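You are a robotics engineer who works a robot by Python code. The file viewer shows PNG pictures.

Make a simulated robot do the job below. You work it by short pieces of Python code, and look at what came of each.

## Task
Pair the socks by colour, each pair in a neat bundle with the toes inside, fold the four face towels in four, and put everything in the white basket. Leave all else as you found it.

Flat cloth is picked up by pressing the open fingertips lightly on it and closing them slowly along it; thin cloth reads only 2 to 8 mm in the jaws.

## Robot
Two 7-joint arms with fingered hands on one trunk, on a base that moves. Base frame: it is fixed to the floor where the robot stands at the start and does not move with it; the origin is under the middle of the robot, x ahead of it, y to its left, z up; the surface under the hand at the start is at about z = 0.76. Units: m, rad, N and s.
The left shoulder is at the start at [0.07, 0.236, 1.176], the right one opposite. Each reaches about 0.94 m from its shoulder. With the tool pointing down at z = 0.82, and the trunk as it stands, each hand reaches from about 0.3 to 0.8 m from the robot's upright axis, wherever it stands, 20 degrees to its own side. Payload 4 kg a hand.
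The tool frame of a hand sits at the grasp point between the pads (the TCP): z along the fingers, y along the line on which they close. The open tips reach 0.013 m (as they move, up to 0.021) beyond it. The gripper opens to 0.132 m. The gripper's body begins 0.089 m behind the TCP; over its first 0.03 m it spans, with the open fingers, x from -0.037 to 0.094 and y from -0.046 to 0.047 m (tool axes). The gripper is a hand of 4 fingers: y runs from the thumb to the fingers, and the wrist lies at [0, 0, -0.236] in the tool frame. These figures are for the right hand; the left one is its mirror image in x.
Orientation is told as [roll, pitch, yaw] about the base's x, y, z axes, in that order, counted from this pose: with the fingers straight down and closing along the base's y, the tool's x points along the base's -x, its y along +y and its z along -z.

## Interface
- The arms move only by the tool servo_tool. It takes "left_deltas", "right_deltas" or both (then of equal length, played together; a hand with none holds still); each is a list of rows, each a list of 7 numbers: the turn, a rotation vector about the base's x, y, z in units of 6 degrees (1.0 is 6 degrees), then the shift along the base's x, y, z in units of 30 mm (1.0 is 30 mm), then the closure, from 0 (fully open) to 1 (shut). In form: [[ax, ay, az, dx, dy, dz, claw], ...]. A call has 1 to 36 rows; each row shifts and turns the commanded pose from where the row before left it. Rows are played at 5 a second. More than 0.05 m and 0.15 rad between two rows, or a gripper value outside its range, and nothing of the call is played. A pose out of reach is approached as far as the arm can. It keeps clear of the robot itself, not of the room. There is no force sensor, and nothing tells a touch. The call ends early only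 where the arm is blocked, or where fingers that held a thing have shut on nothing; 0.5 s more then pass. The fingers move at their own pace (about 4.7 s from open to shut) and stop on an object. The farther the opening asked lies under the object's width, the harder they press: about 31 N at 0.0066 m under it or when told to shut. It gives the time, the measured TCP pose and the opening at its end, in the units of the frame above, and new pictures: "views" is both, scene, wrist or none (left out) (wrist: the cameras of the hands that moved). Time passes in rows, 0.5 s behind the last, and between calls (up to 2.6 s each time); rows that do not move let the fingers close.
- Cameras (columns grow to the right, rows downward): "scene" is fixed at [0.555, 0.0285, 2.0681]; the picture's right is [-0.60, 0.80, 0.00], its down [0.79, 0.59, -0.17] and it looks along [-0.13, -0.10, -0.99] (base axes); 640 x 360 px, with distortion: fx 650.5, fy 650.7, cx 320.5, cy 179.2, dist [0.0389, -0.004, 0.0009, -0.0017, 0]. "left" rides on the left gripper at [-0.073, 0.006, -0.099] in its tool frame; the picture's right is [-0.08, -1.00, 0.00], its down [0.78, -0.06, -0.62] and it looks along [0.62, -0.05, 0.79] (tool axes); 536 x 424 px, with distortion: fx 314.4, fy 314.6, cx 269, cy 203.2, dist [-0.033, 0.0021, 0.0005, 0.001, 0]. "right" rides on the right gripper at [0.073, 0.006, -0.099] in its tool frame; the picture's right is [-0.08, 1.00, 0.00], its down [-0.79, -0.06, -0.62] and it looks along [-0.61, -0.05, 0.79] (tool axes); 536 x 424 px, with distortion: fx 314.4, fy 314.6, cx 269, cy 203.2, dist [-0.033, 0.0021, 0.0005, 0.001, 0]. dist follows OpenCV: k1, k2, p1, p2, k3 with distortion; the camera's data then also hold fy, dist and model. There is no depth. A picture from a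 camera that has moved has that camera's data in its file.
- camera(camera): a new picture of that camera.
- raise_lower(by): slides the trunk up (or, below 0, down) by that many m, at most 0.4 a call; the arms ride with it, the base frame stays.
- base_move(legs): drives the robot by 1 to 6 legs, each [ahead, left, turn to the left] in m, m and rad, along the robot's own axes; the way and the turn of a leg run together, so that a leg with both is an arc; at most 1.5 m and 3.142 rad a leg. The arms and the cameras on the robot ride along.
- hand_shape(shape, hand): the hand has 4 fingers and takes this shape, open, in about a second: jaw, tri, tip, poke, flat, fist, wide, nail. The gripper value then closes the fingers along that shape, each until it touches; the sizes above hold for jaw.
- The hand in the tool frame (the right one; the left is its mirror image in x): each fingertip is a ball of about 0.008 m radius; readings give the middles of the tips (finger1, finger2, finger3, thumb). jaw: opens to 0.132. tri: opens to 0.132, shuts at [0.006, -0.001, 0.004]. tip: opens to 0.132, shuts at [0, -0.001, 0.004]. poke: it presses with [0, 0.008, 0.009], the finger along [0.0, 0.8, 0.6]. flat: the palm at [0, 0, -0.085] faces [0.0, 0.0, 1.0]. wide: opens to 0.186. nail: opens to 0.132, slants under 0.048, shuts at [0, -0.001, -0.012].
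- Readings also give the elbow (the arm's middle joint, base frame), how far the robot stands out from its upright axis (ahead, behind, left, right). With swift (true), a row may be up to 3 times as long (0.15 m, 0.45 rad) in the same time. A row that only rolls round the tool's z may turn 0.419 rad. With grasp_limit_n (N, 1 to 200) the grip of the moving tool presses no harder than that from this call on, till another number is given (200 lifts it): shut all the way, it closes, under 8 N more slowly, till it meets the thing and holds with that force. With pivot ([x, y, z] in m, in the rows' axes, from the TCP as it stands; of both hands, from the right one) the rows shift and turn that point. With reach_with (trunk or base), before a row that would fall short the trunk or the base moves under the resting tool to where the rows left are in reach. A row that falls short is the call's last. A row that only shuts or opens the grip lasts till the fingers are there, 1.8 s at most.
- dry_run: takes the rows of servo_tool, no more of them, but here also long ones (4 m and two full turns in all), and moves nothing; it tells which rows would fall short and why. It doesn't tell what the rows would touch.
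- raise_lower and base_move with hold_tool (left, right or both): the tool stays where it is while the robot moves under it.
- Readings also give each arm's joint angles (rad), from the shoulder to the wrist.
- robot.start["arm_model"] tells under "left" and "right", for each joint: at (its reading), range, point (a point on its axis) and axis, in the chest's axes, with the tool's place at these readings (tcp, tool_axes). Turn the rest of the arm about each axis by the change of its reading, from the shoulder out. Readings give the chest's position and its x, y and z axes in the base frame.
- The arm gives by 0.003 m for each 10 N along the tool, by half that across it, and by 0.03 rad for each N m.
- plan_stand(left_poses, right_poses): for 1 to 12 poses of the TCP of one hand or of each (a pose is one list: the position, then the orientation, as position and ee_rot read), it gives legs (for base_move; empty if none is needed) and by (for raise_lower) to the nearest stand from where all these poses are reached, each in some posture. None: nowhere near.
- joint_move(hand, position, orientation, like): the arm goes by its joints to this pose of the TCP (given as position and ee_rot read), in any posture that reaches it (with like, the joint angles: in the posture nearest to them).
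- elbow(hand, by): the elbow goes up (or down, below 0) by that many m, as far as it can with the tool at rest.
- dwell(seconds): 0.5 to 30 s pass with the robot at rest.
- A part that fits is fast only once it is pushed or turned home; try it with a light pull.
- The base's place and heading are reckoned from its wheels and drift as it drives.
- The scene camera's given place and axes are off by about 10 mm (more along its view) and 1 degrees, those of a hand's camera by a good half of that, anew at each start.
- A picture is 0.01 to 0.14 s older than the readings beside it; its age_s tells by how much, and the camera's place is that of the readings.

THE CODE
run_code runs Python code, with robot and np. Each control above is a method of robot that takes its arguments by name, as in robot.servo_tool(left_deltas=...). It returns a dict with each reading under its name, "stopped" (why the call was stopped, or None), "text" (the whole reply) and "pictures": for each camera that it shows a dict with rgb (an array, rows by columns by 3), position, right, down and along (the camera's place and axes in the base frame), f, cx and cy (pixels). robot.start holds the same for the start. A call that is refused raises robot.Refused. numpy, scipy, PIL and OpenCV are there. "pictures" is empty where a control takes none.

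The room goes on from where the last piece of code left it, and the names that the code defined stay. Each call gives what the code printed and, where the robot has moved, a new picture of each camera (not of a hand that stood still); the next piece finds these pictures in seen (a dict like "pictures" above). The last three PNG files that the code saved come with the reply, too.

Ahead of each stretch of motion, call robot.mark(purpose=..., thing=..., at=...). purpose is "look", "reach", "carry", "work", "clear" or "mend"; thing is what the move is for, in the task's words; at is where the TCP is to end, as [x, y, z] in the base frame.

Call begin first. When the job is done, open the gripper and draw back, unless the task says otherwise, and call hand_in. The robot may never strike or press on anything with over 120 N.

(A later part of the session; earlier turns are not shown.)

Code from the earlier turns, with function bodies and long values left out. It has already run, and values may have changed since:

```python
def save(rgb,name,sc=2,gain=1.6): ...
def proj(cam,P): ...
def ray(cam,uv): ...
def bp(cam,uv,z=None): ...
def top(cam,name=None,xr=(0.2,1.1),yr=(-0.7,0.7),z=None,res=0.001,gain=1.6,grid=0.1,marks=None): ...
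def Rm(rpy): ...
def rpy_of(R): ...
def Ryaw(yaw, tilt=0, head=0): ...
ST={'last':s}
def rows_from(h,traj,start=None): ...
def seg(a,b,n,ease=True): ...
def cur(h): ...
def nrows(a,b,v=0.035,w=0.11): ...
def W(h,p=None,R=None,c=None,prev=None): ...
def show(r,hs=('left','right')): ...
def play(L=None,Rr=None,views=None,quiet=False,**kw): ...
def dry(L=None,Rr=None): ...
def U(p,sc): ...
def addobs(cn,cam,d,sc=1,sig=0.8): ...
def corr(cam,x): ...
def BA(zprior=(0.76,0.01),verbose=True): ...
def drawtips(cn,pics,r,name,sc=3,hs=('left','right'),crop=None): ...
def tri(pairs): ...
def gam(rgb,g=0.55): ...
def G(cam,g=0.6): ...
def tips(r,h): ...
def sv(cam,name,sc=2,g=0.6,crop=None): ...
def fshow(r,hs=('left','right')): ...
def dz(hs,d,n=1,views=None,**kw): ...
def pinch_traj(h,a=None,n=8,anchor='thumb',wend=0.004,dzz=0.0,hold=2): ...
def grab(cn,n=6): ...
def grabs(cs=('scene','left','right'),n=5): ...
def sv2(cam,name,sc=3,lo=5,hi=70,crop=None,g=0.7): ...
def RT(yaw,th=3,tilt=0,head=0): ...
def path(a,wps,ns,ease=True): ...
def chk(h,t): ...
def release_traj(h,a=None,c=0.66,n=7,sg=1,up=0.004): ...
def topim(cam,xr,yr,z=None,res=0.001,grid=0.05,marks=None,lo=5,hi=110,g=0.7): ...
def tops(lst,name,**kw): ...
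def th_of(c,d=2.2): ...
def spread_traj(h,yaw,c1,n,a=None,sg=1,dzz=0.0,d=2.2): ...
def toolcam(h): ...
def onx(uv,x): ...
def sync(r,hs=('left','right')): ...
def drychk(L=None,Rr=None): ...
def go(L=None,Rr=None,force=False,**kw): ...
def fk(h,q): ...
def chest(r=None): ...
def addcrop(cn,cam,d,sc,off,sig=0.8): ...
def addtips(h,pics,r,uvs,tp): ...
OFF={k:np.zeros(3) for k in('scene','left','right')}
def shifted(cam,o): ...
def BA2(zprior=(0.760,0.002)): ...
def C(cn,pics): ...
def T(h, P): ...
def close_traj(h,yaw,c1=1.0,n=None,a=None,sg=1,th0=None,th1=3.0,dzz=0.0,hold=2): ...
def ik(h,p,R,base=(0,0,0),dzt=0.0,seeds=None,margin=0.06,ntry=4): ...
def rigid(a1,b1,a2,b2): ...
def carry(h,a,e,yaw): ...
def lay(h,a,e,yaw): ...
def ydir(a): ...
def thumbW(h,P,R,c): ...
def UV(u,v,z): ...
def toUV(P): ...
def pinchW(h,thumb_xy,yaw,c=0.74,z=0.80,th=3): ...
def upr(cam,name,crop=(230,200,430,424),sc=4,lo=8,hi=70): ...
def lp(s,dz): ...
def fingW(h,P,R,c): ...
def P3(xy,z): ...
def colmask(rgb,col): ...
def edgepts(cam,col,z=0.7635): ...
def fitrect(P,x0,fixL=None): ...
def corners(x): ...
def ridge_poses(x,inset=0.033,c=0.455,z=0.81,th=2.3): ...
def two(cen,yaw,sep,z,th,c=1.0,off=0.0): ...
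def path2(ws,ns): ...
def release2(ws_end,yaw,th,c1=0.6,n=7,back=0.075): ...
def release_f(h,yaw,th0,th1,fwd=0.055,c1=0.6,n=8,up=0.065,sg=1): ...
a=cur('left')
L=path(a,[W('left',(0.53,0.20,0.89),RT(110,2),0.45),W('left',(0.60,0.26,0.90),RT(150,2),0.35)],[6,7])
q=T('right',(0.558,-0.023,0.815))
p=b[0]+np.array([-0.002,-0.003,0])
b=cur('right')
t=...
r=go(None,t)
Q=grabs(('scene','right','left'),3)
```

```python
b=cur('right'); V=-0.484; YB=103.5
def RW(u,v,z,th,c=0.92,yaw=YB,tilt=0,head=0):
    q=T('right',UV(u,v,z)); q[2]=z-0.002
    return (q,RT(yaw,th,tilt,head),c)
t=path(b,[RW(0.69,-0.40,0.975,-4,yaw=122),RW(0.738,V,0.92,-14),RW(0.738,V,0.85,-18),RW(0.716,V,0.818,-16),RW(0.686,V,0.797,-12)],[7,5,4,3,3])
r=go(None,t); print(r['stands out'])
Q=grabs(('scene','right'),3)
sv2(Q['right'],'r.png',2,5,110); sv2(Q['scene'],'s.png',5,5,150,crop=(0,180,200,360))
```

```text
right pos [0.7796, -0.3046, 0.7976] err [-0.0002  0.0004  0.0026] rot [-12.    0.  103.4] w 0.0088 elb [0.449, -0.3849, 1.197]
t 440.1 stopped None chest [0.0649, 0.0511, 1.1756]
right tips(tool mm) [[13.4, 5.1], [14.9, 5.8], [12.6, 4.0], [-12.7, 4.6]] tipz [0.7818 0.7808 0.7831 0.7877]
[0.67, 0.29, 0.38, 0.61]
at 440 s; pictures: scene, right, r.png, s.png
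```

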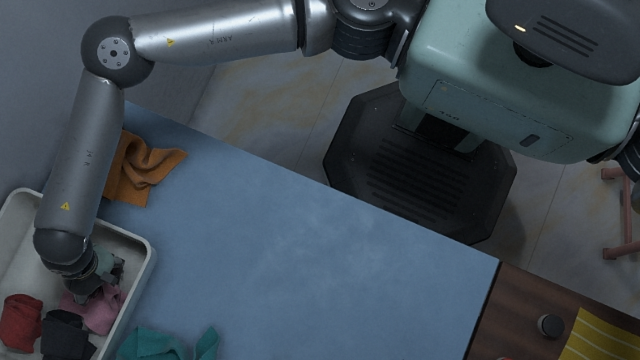

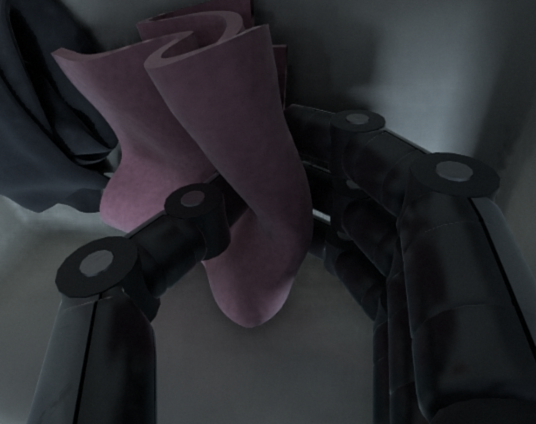

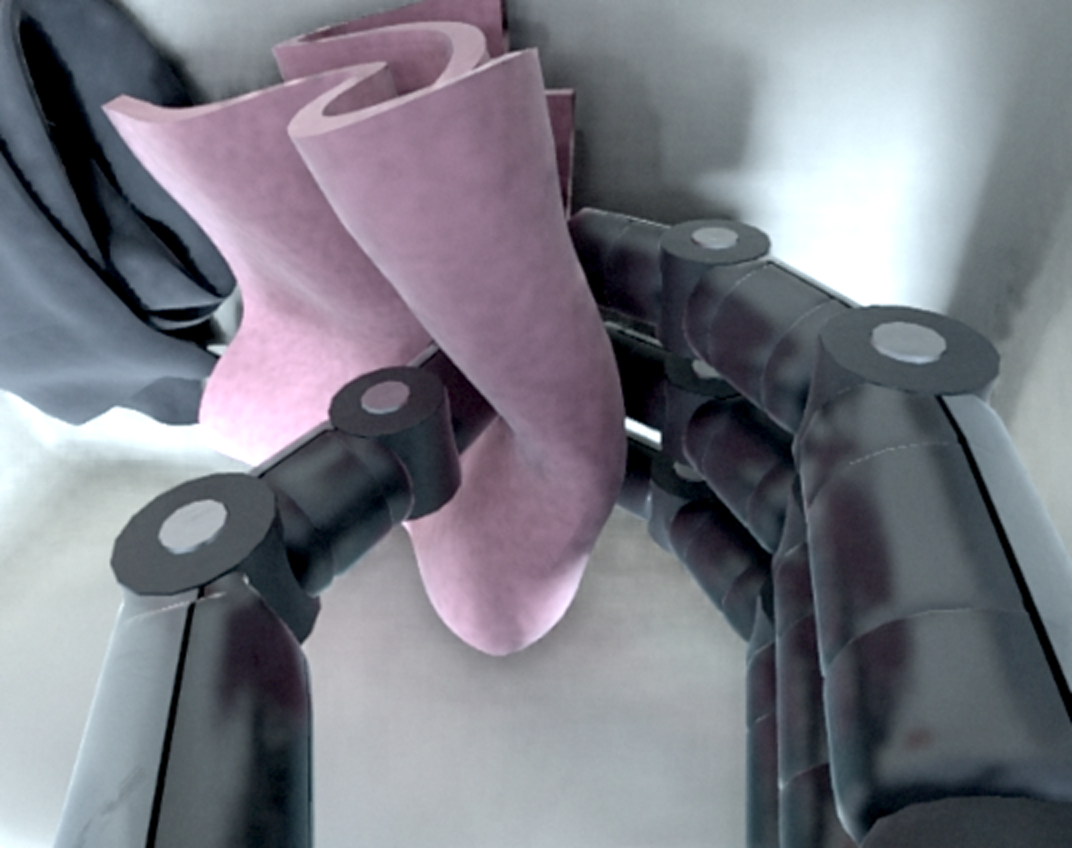

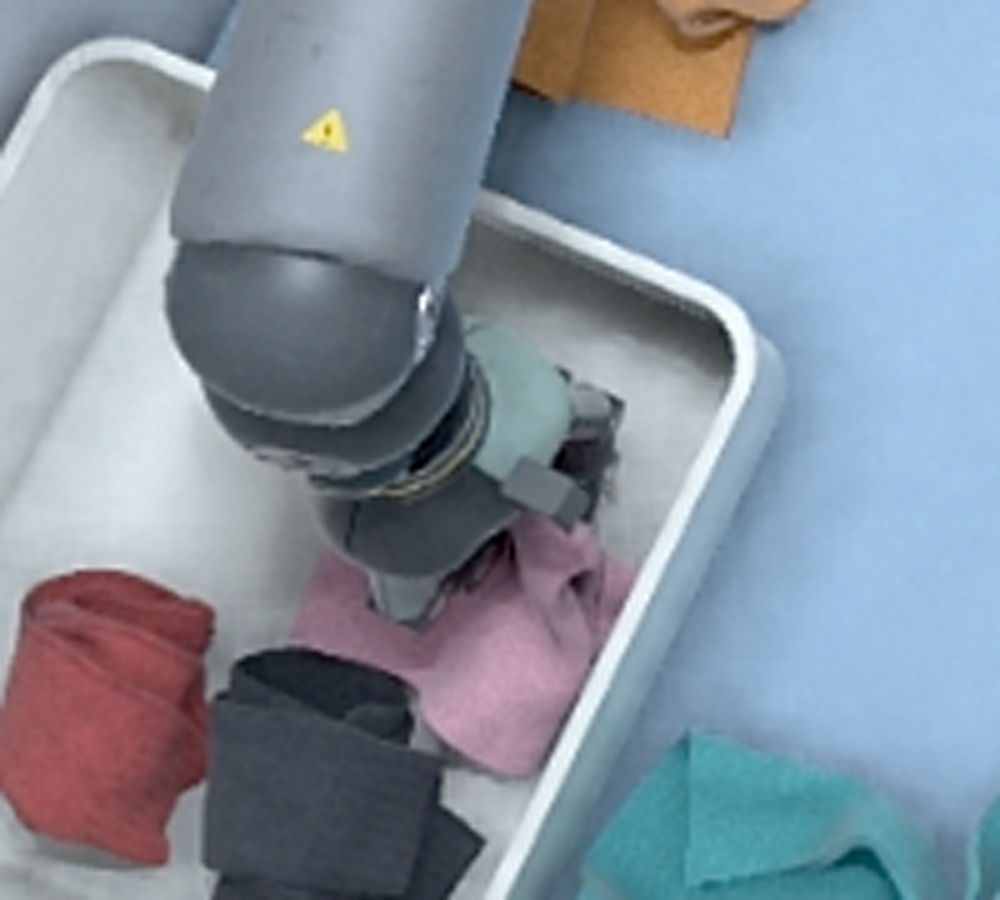

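```python
robot.mark(purpose='mend',thing='pink towel folded in four',at=[0.84,-0.40,0.87])
b=cur('right')
t=seg(b,RW(0.70,-0.52,0.875,-8,yaw=110),6)
r=go(None,t)
Q=grabs(('scene','right','left'),3)
sv2(Q['right'],'r.png',2,5,110); sv2(Q['scene'],'s.png',5,5,150,crop=(0,180,200,360))
```

```text
right pos [0.802, -0.3354, 0.8758] err [0.0002 0.0013 0.0028] rot [ -8.   -0.2 110. ] w 0.0085 elb [0.47, -0.353, 1.23]
t 441.9 stopped None chest [0.0652, 0.0511, 1.1756]
right tips(tool mm) [[13.4, 5.1], [14.9, 5.8], [12.6, 4.0], [-13.7, 3.5]] tipz [0.8608 0.86   0.8621 0.8662]
at 443 s; pictures: scene, right, r.png, s.png
```

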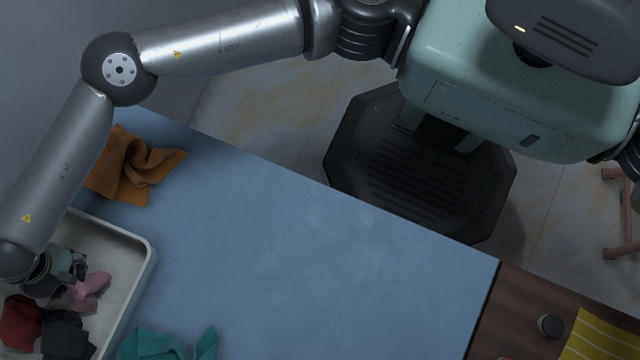

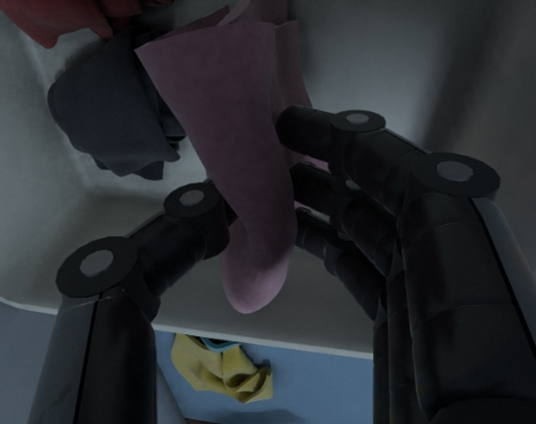

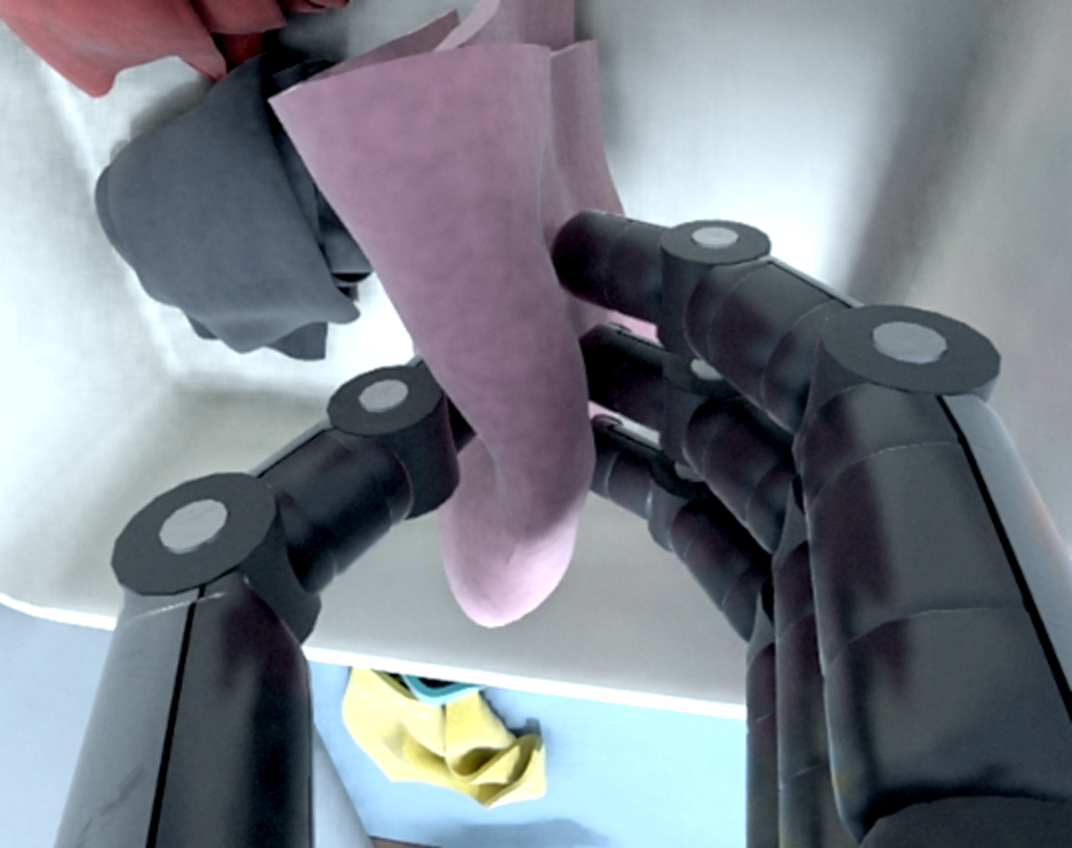

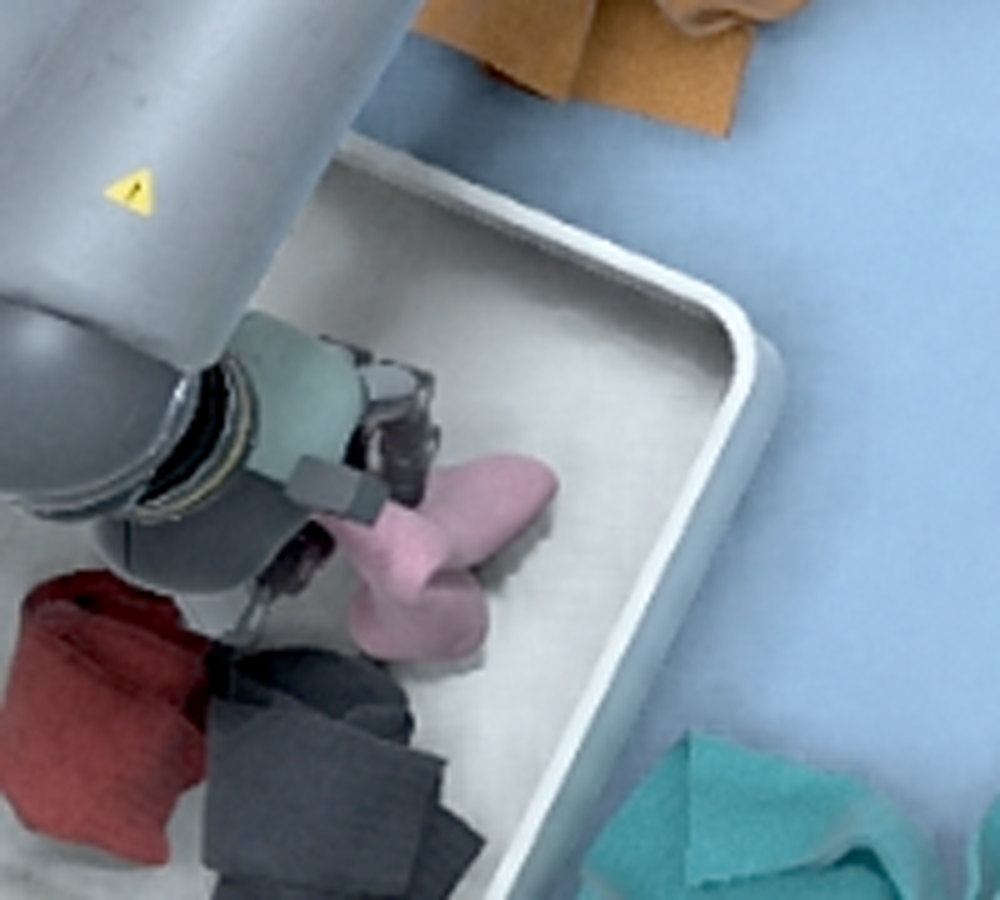

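```python
cs=C('scene',Q); r=ST['last']; Rr_=Rm(r['right_ee_rot']); P0=np.array(r['right_position'])+OFF['right']
for n,uv,zs in (('ridge end',(410,560),(0.88,0.90)),('finger tube',(540,480),(0.80,0.82,0.84)),('thumb tube',(440,650),(0.80,0.82)),('thumb tube b',(360,630),(0.80,0.82))):
    for z in zs:
        P=bp(cs,[(uv[0]/5,180+uv[1]/5)],z)[0]; print(n,z,np.round(toUV(P),3),np.round(Rr_.T@(P-P0),3))
cr=C('right',Q)
for n,uv in (('finger-side corner',(597,41)),('thumb-side corner',(457,11)),('tube',(657,335))):
    for z in (0.80,0.81,0.82):
        P=bp(cr,[np.array(uv)/2],z)[0]; print(n,z,np.round(Rr_.T@(P-P0),3))
```

```text
ridge end 0.88 [ 0.704 -0.482] [-0.037 -0.007 -0.003]
ridge end 0.9 [ 0.701 -0.475] [-0.044 -0.008 -0.024]
finger tube 0.8 [ 0.668 -0.477] [-0.046  0.038  0.071]
finger tube 0.82 [ 0.666 -0.471] [-0.052  0.037  0.051]
finger tube 0.84 [ 0.664 -0.465] [-0.058  0.035  0.031]
thumb tube 0.8 [ 0.74  -0.482] [-0.033 -0.032  0.081]
thumb tube 0.82 [ 0.737 -0.476] [-0.039 -0.032  0.061]
thumb tube b 0.8 [ 0.745 -0.512] [-0.002 -0.033  0.081]
thumb tube b 0.82 [ 0.742 -0.506] [-0.008 -0.034  0.061]
finger-side corner 0.8 [0.048 0.019 0.073]
finger-side corner 0.81 [0.049 0.019 0.063]
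finger-side corner 0.82 [0.051 0.018 0.053]
thumb-side corner 0.8 [ 0.057 -0.014  0.078]
thumb-side corner 0.81 [ 0.057 -0.013  0.068]
thumb-side corner 0.82 [ 0.058 -0.012  0.057]
tube 0.8 [-0.035  0.036  0.071]
tube 0.81 [-0.029  0.035  0.061]
tube 0.82 [-0.023  0.033  0.051]
at 443 s; pictures: none, as the robot has not moved
```

```python
robot.mark(purpose='carry',thing='pink towel folded in four',at=[0.78,-0.305,0.797])
b=cur('right'); cc=0.94
t=path(b,[RW(0.738,V,0.868,-42,cc),RW(0.734,V,0.846,-42,cc),RW(0.720,V,0.826,-40,cc),RW(0.703,V,0.808,-30,cc),RW(0.686,V,0.798,-16,cc)],[7,2,3,3,3])
r=go(None,t); print(r['stands out'])
Q=grabs(('scene','right'),3)
sv2(Q['right'],'r.png',2,5,110); sv2(Q['scene'],'s.png',5,5,150,crop=(0,180,200,360))
```

```text
right pos [0.7797, -0.304, 0.7989] err [-0.0001  0.001   0.0029] rot [-15.9  -0.4 103.5] w 0.0085 elb [0.4331, -0.4041, 1.1891]
t 447.4 stopped None chest [0.0652, 0.0512, 1.1756]
right tips(tool mm) [[11.0, 5.2], [14.9, 5.8], [12.0, 5.4], [-12.9, 3.2]] tipz [0.7827 0.7812 0.7826 0.7914]
[0.66, 0.29, 0.38, 0.61]
at 447 s; pictures: scene, right, r.png, s.png
```

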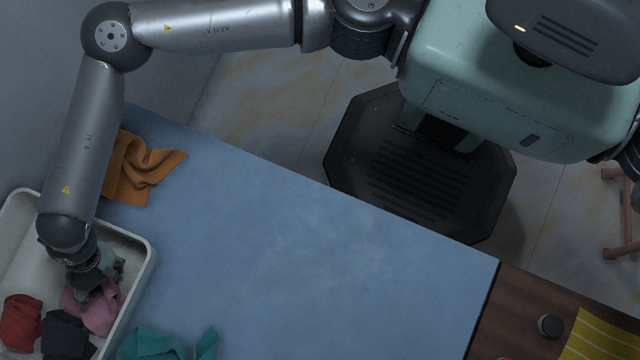

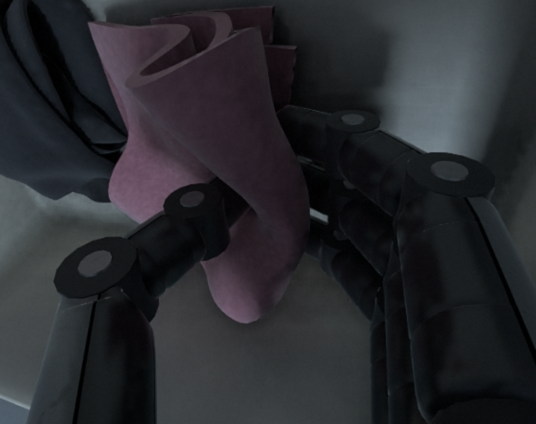

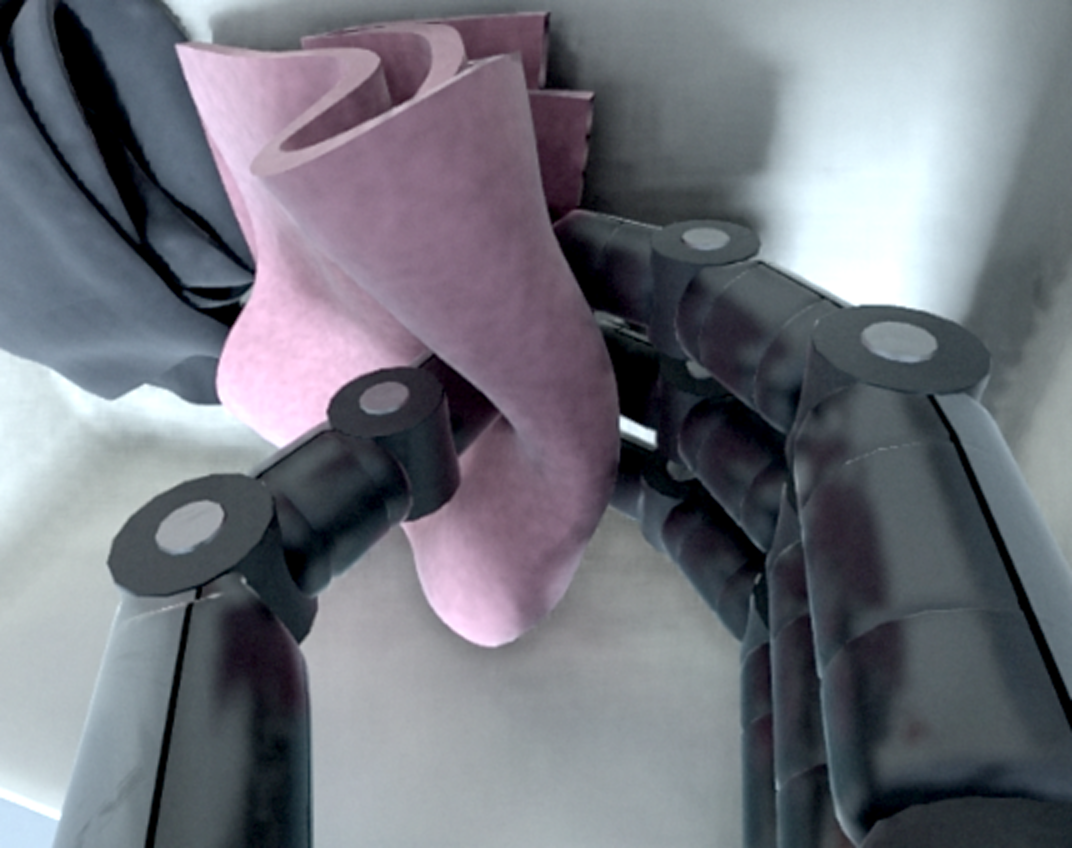

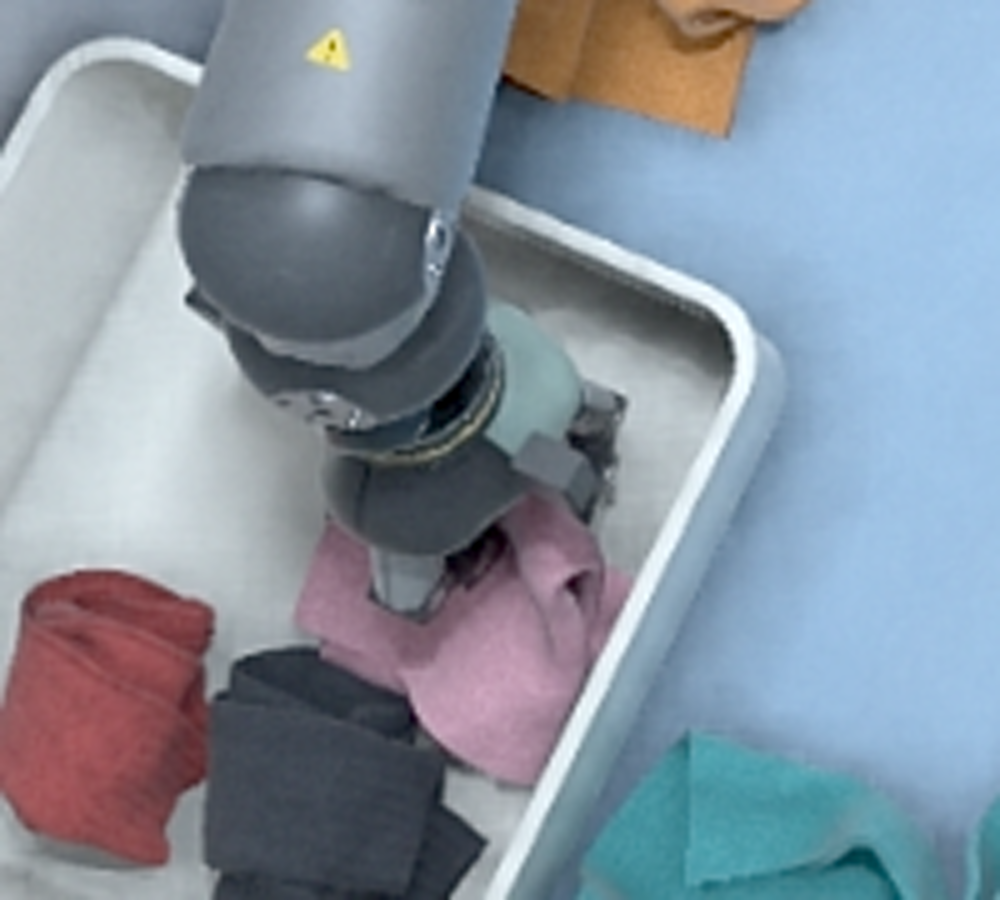

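```python
cs=C('scene',Q); cr=C('right',Q); r=ST['last']
print('TCP',toUV(np.array(r['right_position'])+OFF['right']))
P=tri([(cr,np.array((178,45))/2),(cs,np.array((300/5,180+622/5)))]); print('trailing corner',np.round(toUV(P),3),P[2])
for n,uv,z in (('lead tip a',(547,13),0.772),('lead tip b',(593,92),0.768),('lead fold',(303,40),0.775),('lead bend',(460,40),0.795),('ridge end',(255,165),0.83)):
    P=bp(cr,[np.array(uv)/2],z)[0]; print(n,np.round(toUV(P),3))
```

```text
TCP [ 0.68678657 -0.48346333]
trailing corner [ 0.755 -0.542] 0.7821678673833555
lead tip a [ 0.687 -0.542]
lead tip b [ 0.68  -0.529]
lead fold [ 0.734 -0.541]
lead bend [ 0.694 -0.542]
ridge end [ 0.707 -0.535]
at 447 s; pictures: none, as the robot has not moved
```

```python
robot.mark(purpose='mend',thing='pink towel folded in four',at=[0.52,-0.11,0.79])
b=cur('right'); V2=-0.22
t=path(b,[RW(0.70,-0.50,0.90,-8,cc),RW(0.69,-0.44,0.975,-3,cc),RW(0.675,-0.30,0.96,0,cc),RW(0.655,V2,0.86,4,cc),RW(0.635,V2,0.838,4,cc),RW(0.56,V2,0.818,0,cc),RW(0.50,V2,0.796,-10,cc),RW(0.475,V2,0.787,-16,cc)],[5,4,4,5,2,5,4,3])
r=go(None,t); print(r['stands out'])
Q=grabs(('scene','right','left'),3)
sv2(Q['right'],'r.png',2,5,110); sv2(Q['scene'],'s.png',5,5,150,crop=(170,150,370,330))
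```

```text
right pos [0.5119, -0.097, 0.7885] err [-0.0011  0.0006  0.0035] rot [-15.9  -0.3 103.7] w 0.0065 elb [0.453, -0.3802, 1.202]
t 454.3 stopped None chest [0.0643, 0.0514, 1.1744]
right tips(tool mm) [[11.0, 5.2], [14.1, 6.1], [11.4, 5.6], [-14.0, 3.8]] tipz [0.7724 0.7708 0.7721 0.7807]
[0.64, 0.29, 0.38, 0.59]
at 454 s; pictures: scene, right, r.png, s.png
```

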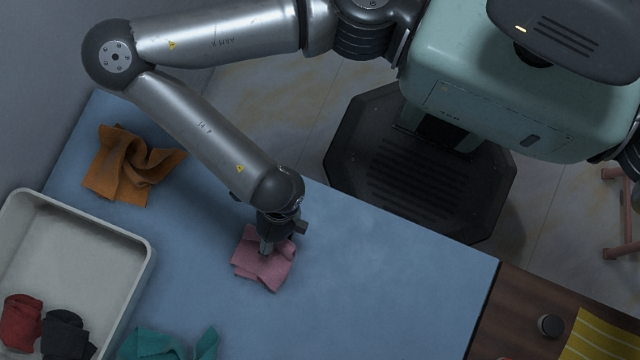

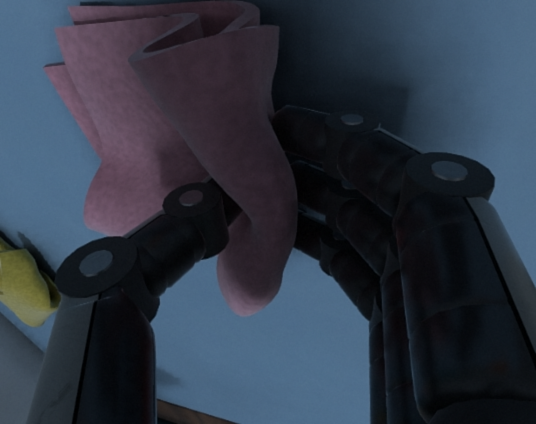

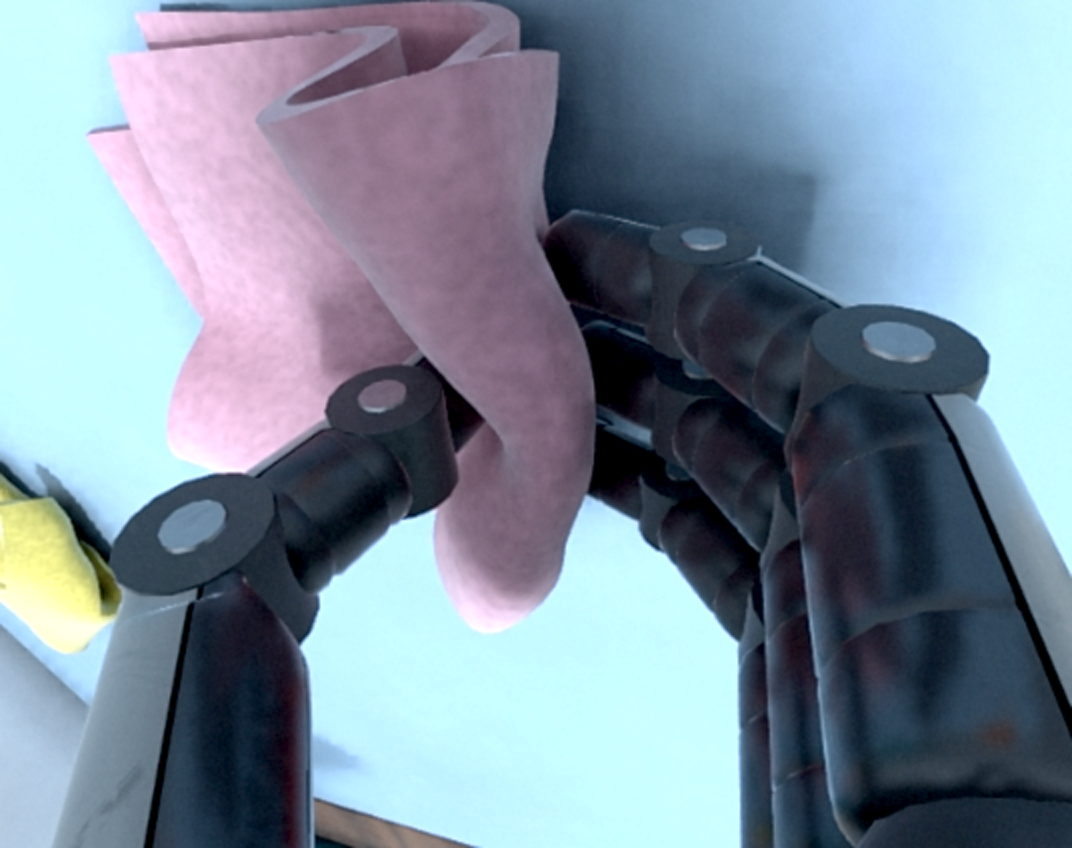

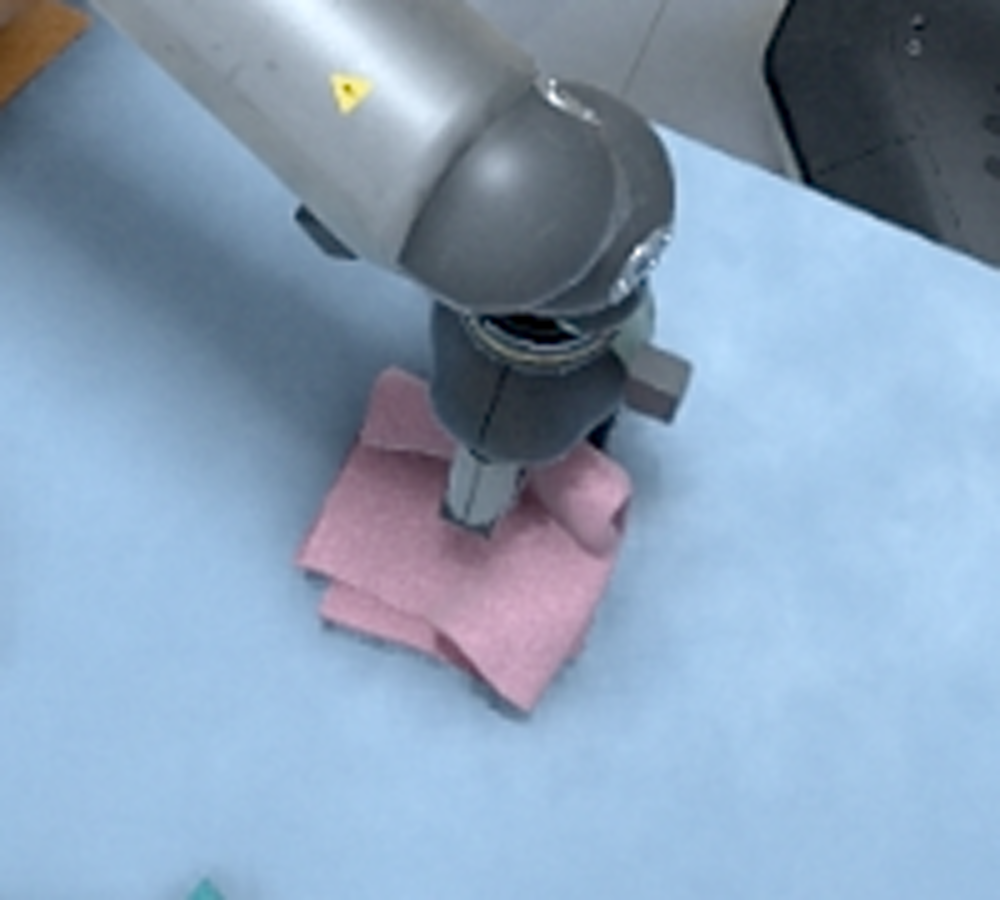

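```python
robot.mark(purpose='carry',thing='pink towel folded in four',at=[0.78,-0.305,0.797])
b=cur('right')
t=path(b,[RW(0.485,-0.23,0.86,-16,cc),RW(0.55,-0.30,0.955,-16,cc)],[4,5])
r=go(None,t); print(r['stands out'])
Q=grabs(('scene','right','left'),3)
sv2(Q['right'],'r.png',2,5,110); sv2(Q['scene'],'s.png',5,5,150,crop=(100,150,300,330))
```

```text
right pos [0.6038, -0.1575, 0.956] err [-0.0008  0.0003  0.003 ] rot [-15.8  -0.3 103.7] w 0.0065 elb [0.3871, -0.4299, 1.2639]
t 456.5 stopped None chest [0.0643, 0.0512, 1.1751]
right tips(tool mm) [[11.0, 5.2], [14.1, 6.1], [11.4, 5.6], [-14.0, 3.8]] tipz [0.9399 0.9383 0.9396 0.9482]
[0.64, 0.29, 0.38, 0.62]
at 458 s; pictures: scene, right, r.png, s.png
```

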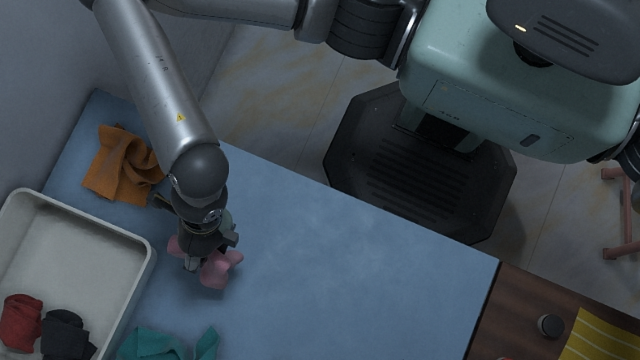

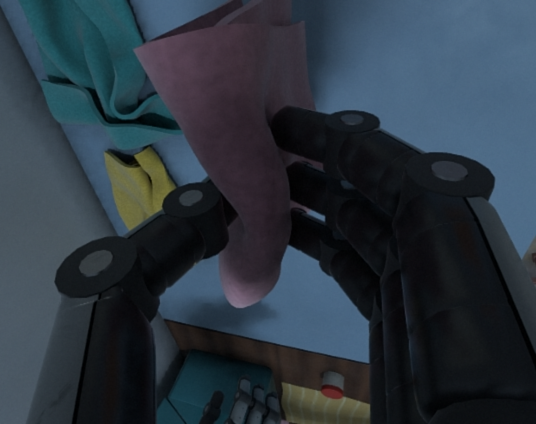

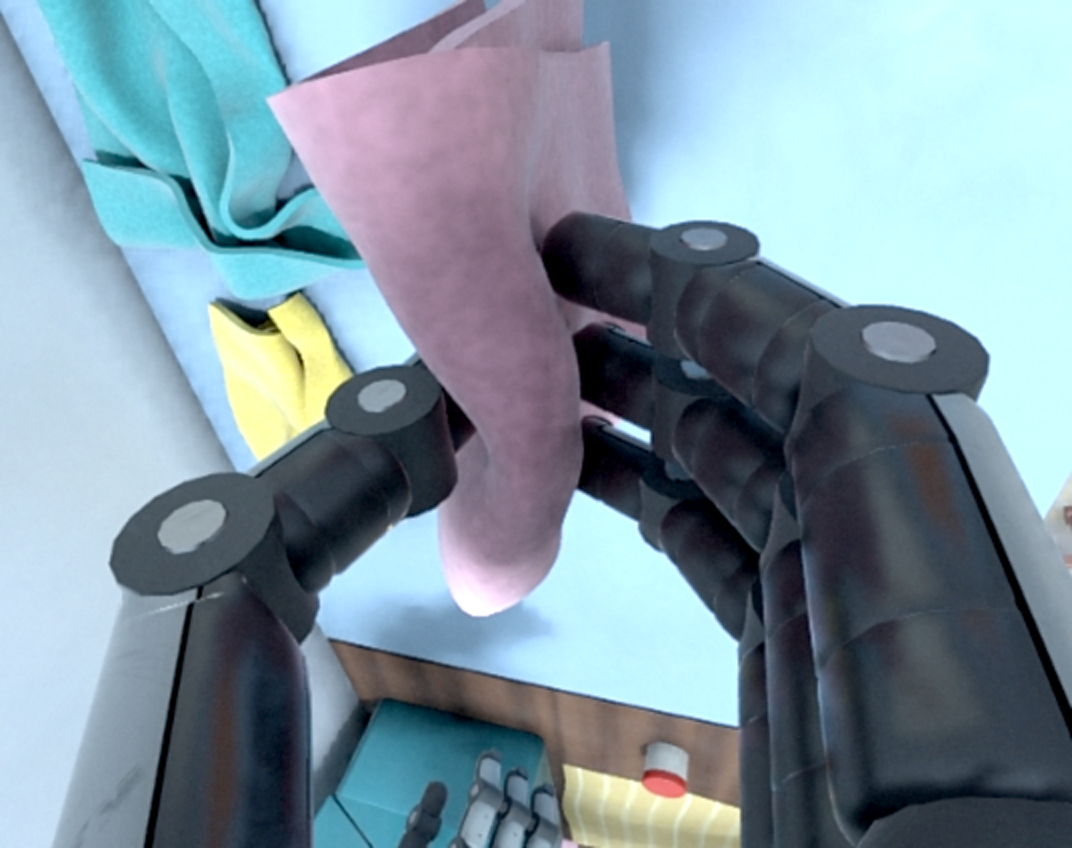

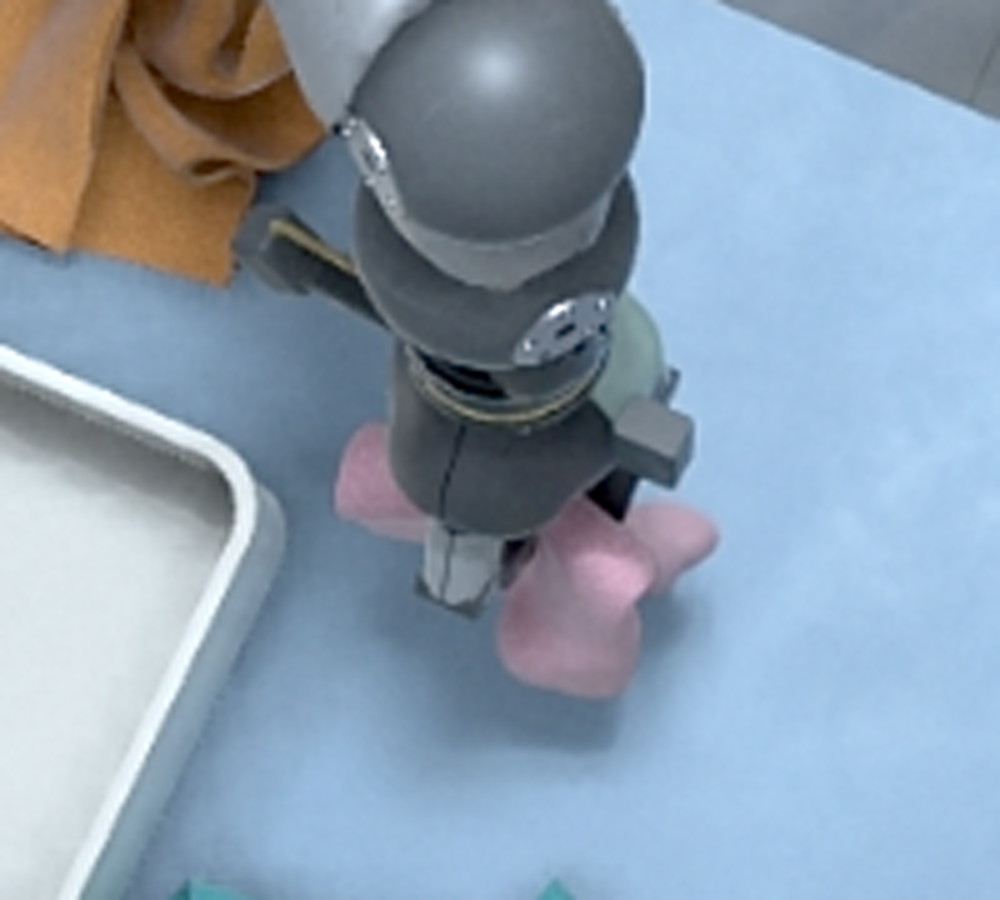

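```python
b=cur('right')
t=path(b,[RW(0.68,-0.43,0.968,-14,cc),RW(0.745,V,0.90,-18,cc),RW(0.748,V,0.842,-20,cc)],[6,4,4])
r=go(None,t,quiet=True)
t=path(cur('right'),[RW(0.738,V,0.831,-20,cc),RW(0.705,V,0.823,-16,cc),RW(0.680,V,0.813,-10,cc)],[2,4,3])
r=go(None,t)
Q=grabs(('scene','right'),3)
sv2(Q['right'],'r.png',2,5,110); sv2(Q['scene'],'s.png',5,5,150,crop=(0,180,200,360))
```

```text
right pos [0.774, -0.306, 0.814] err [0.0001 0.0004 0.003 ] rot [-9.800e+00 -1.000e-01  1.036e+02] w 0.0065 elb [0.451, -0.3821, 1.2072]
t 463.8 stopped None chest [0.0653, 0.0514, 1.1751]
right tips(tool mm) [[11.0, 5.2], [14.1, 6.1], [11.4, 5.6], [-14.0, 3.8]] tipz [0.799  0.7976 0.7986 0.8046]
at 464 s; pictures: scene, right, r.png, s.png
```

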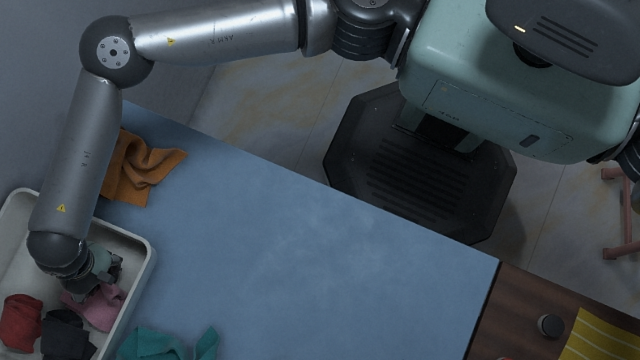

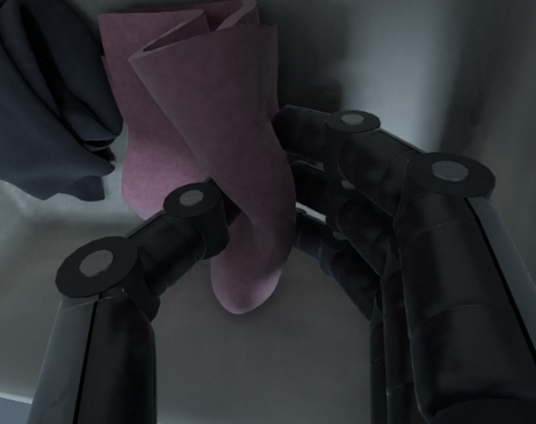

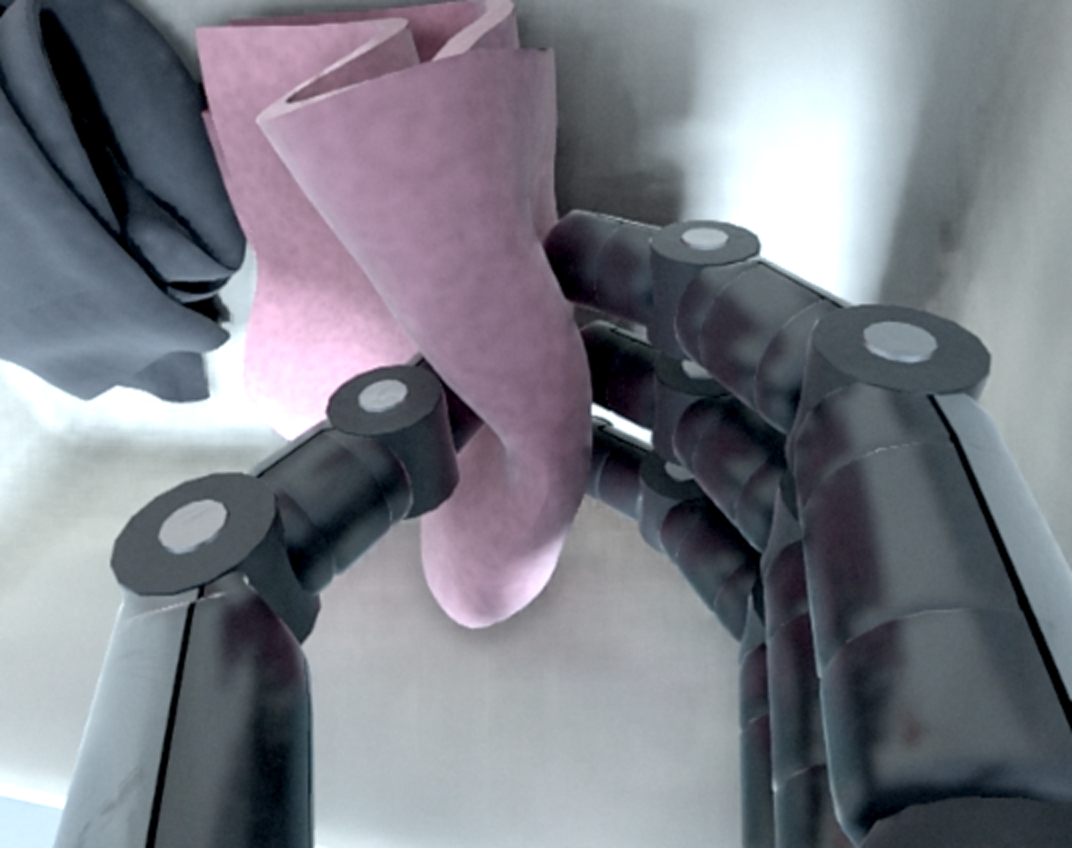

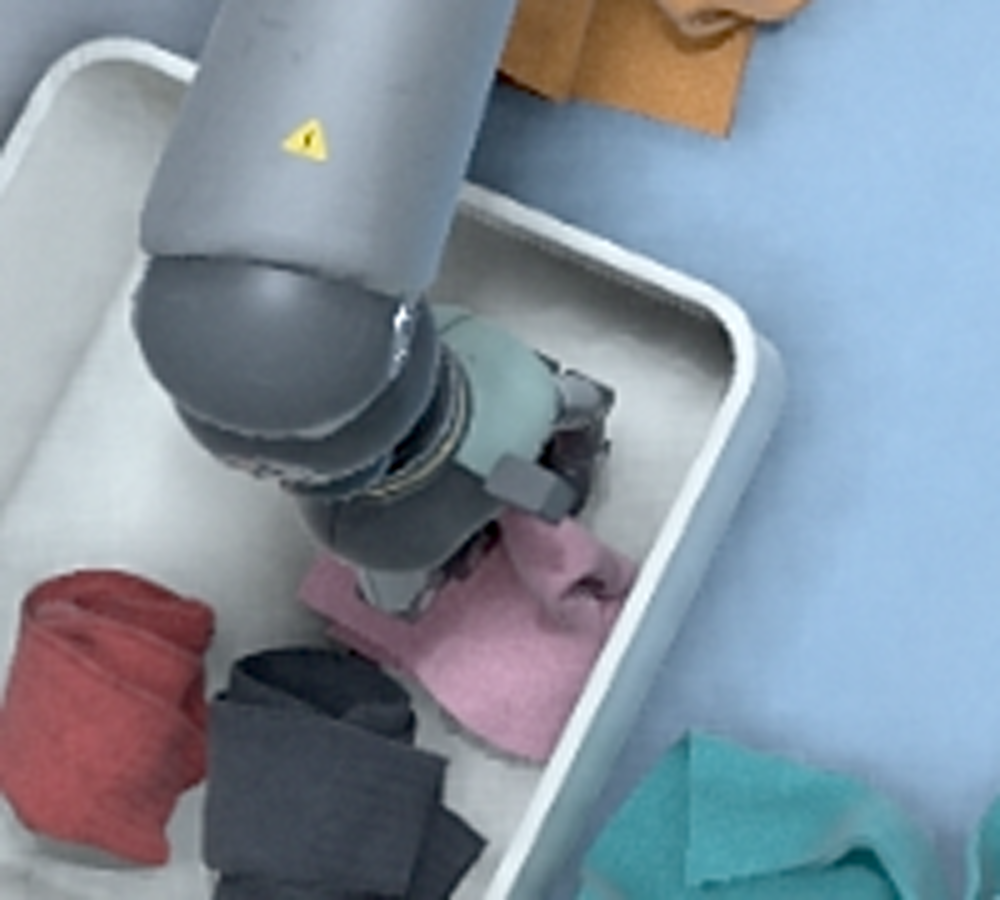

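```python
t=seg(cur('right'),RW(0.673,V,0.795,-6,cc),3)
r=go(None,t)
Q=grabs(('scene','right'),3); sv2(Q['scene'],'s0.png',5,5,150,crop=(0,180,200,360))
robot.mark(purpose='clear',thing='pink towel in the basket',at=[0.78,-0.32,0.92])
t=path(cur('right'),[RW(0.668,V,0.799,4,0.80),RW(0.660,V,0.808,14,0.66),RW(0.660,V,0.835,14,0.62),RW(0.685,V-0.01,0.92,3,0.45)],[4,4,3,5])
r=go(None,t)
Q=grabs(('scene','right'),3)
sv2(Q['right'],'r.png',2,5,110); sv2(Q['scene'],'s.png',5,5,150,crop=(0,180,200,360))
```

```text
right pos [0.7669, -0.3079, 0.7964] err [-0.0002  0.0001  0.0034] rot [ -6.1  -0.3 103.6] w 0.0065 elb [0.4631, -0.368, 1.2002]
t 464.9 stopped None chest [0.0652, 0.0513, 1.1751]
right tips(tool mm) [[11.0, 5.2], [14.1, 6.1], [11.4, 5.6], [-14.0, 3.8]] tipz [0.7819 0.7808 0.7817 0.7861]
right pos [0.7824, -0.3147, 0.9177] err [ 0.0013  0.0003 -0.0003] rot [ 9.000e-01 -1.000e-01  1.036e+02] w 0.0714 elb [0.4912, -0.306, 1.253]
t 468.7 stopped None chest [0.0655, 0.0515, 1.1751]
right tips(tool mm) [[43.6, 5.5], [44.4, 6.3], [43.9, 6.0], [-45.0, 4.7]] tipz [0.9049 0.9041 0.9044 0.9043]
at 469 s; pictures: scene, right, s0.png, r.png, s.png
```

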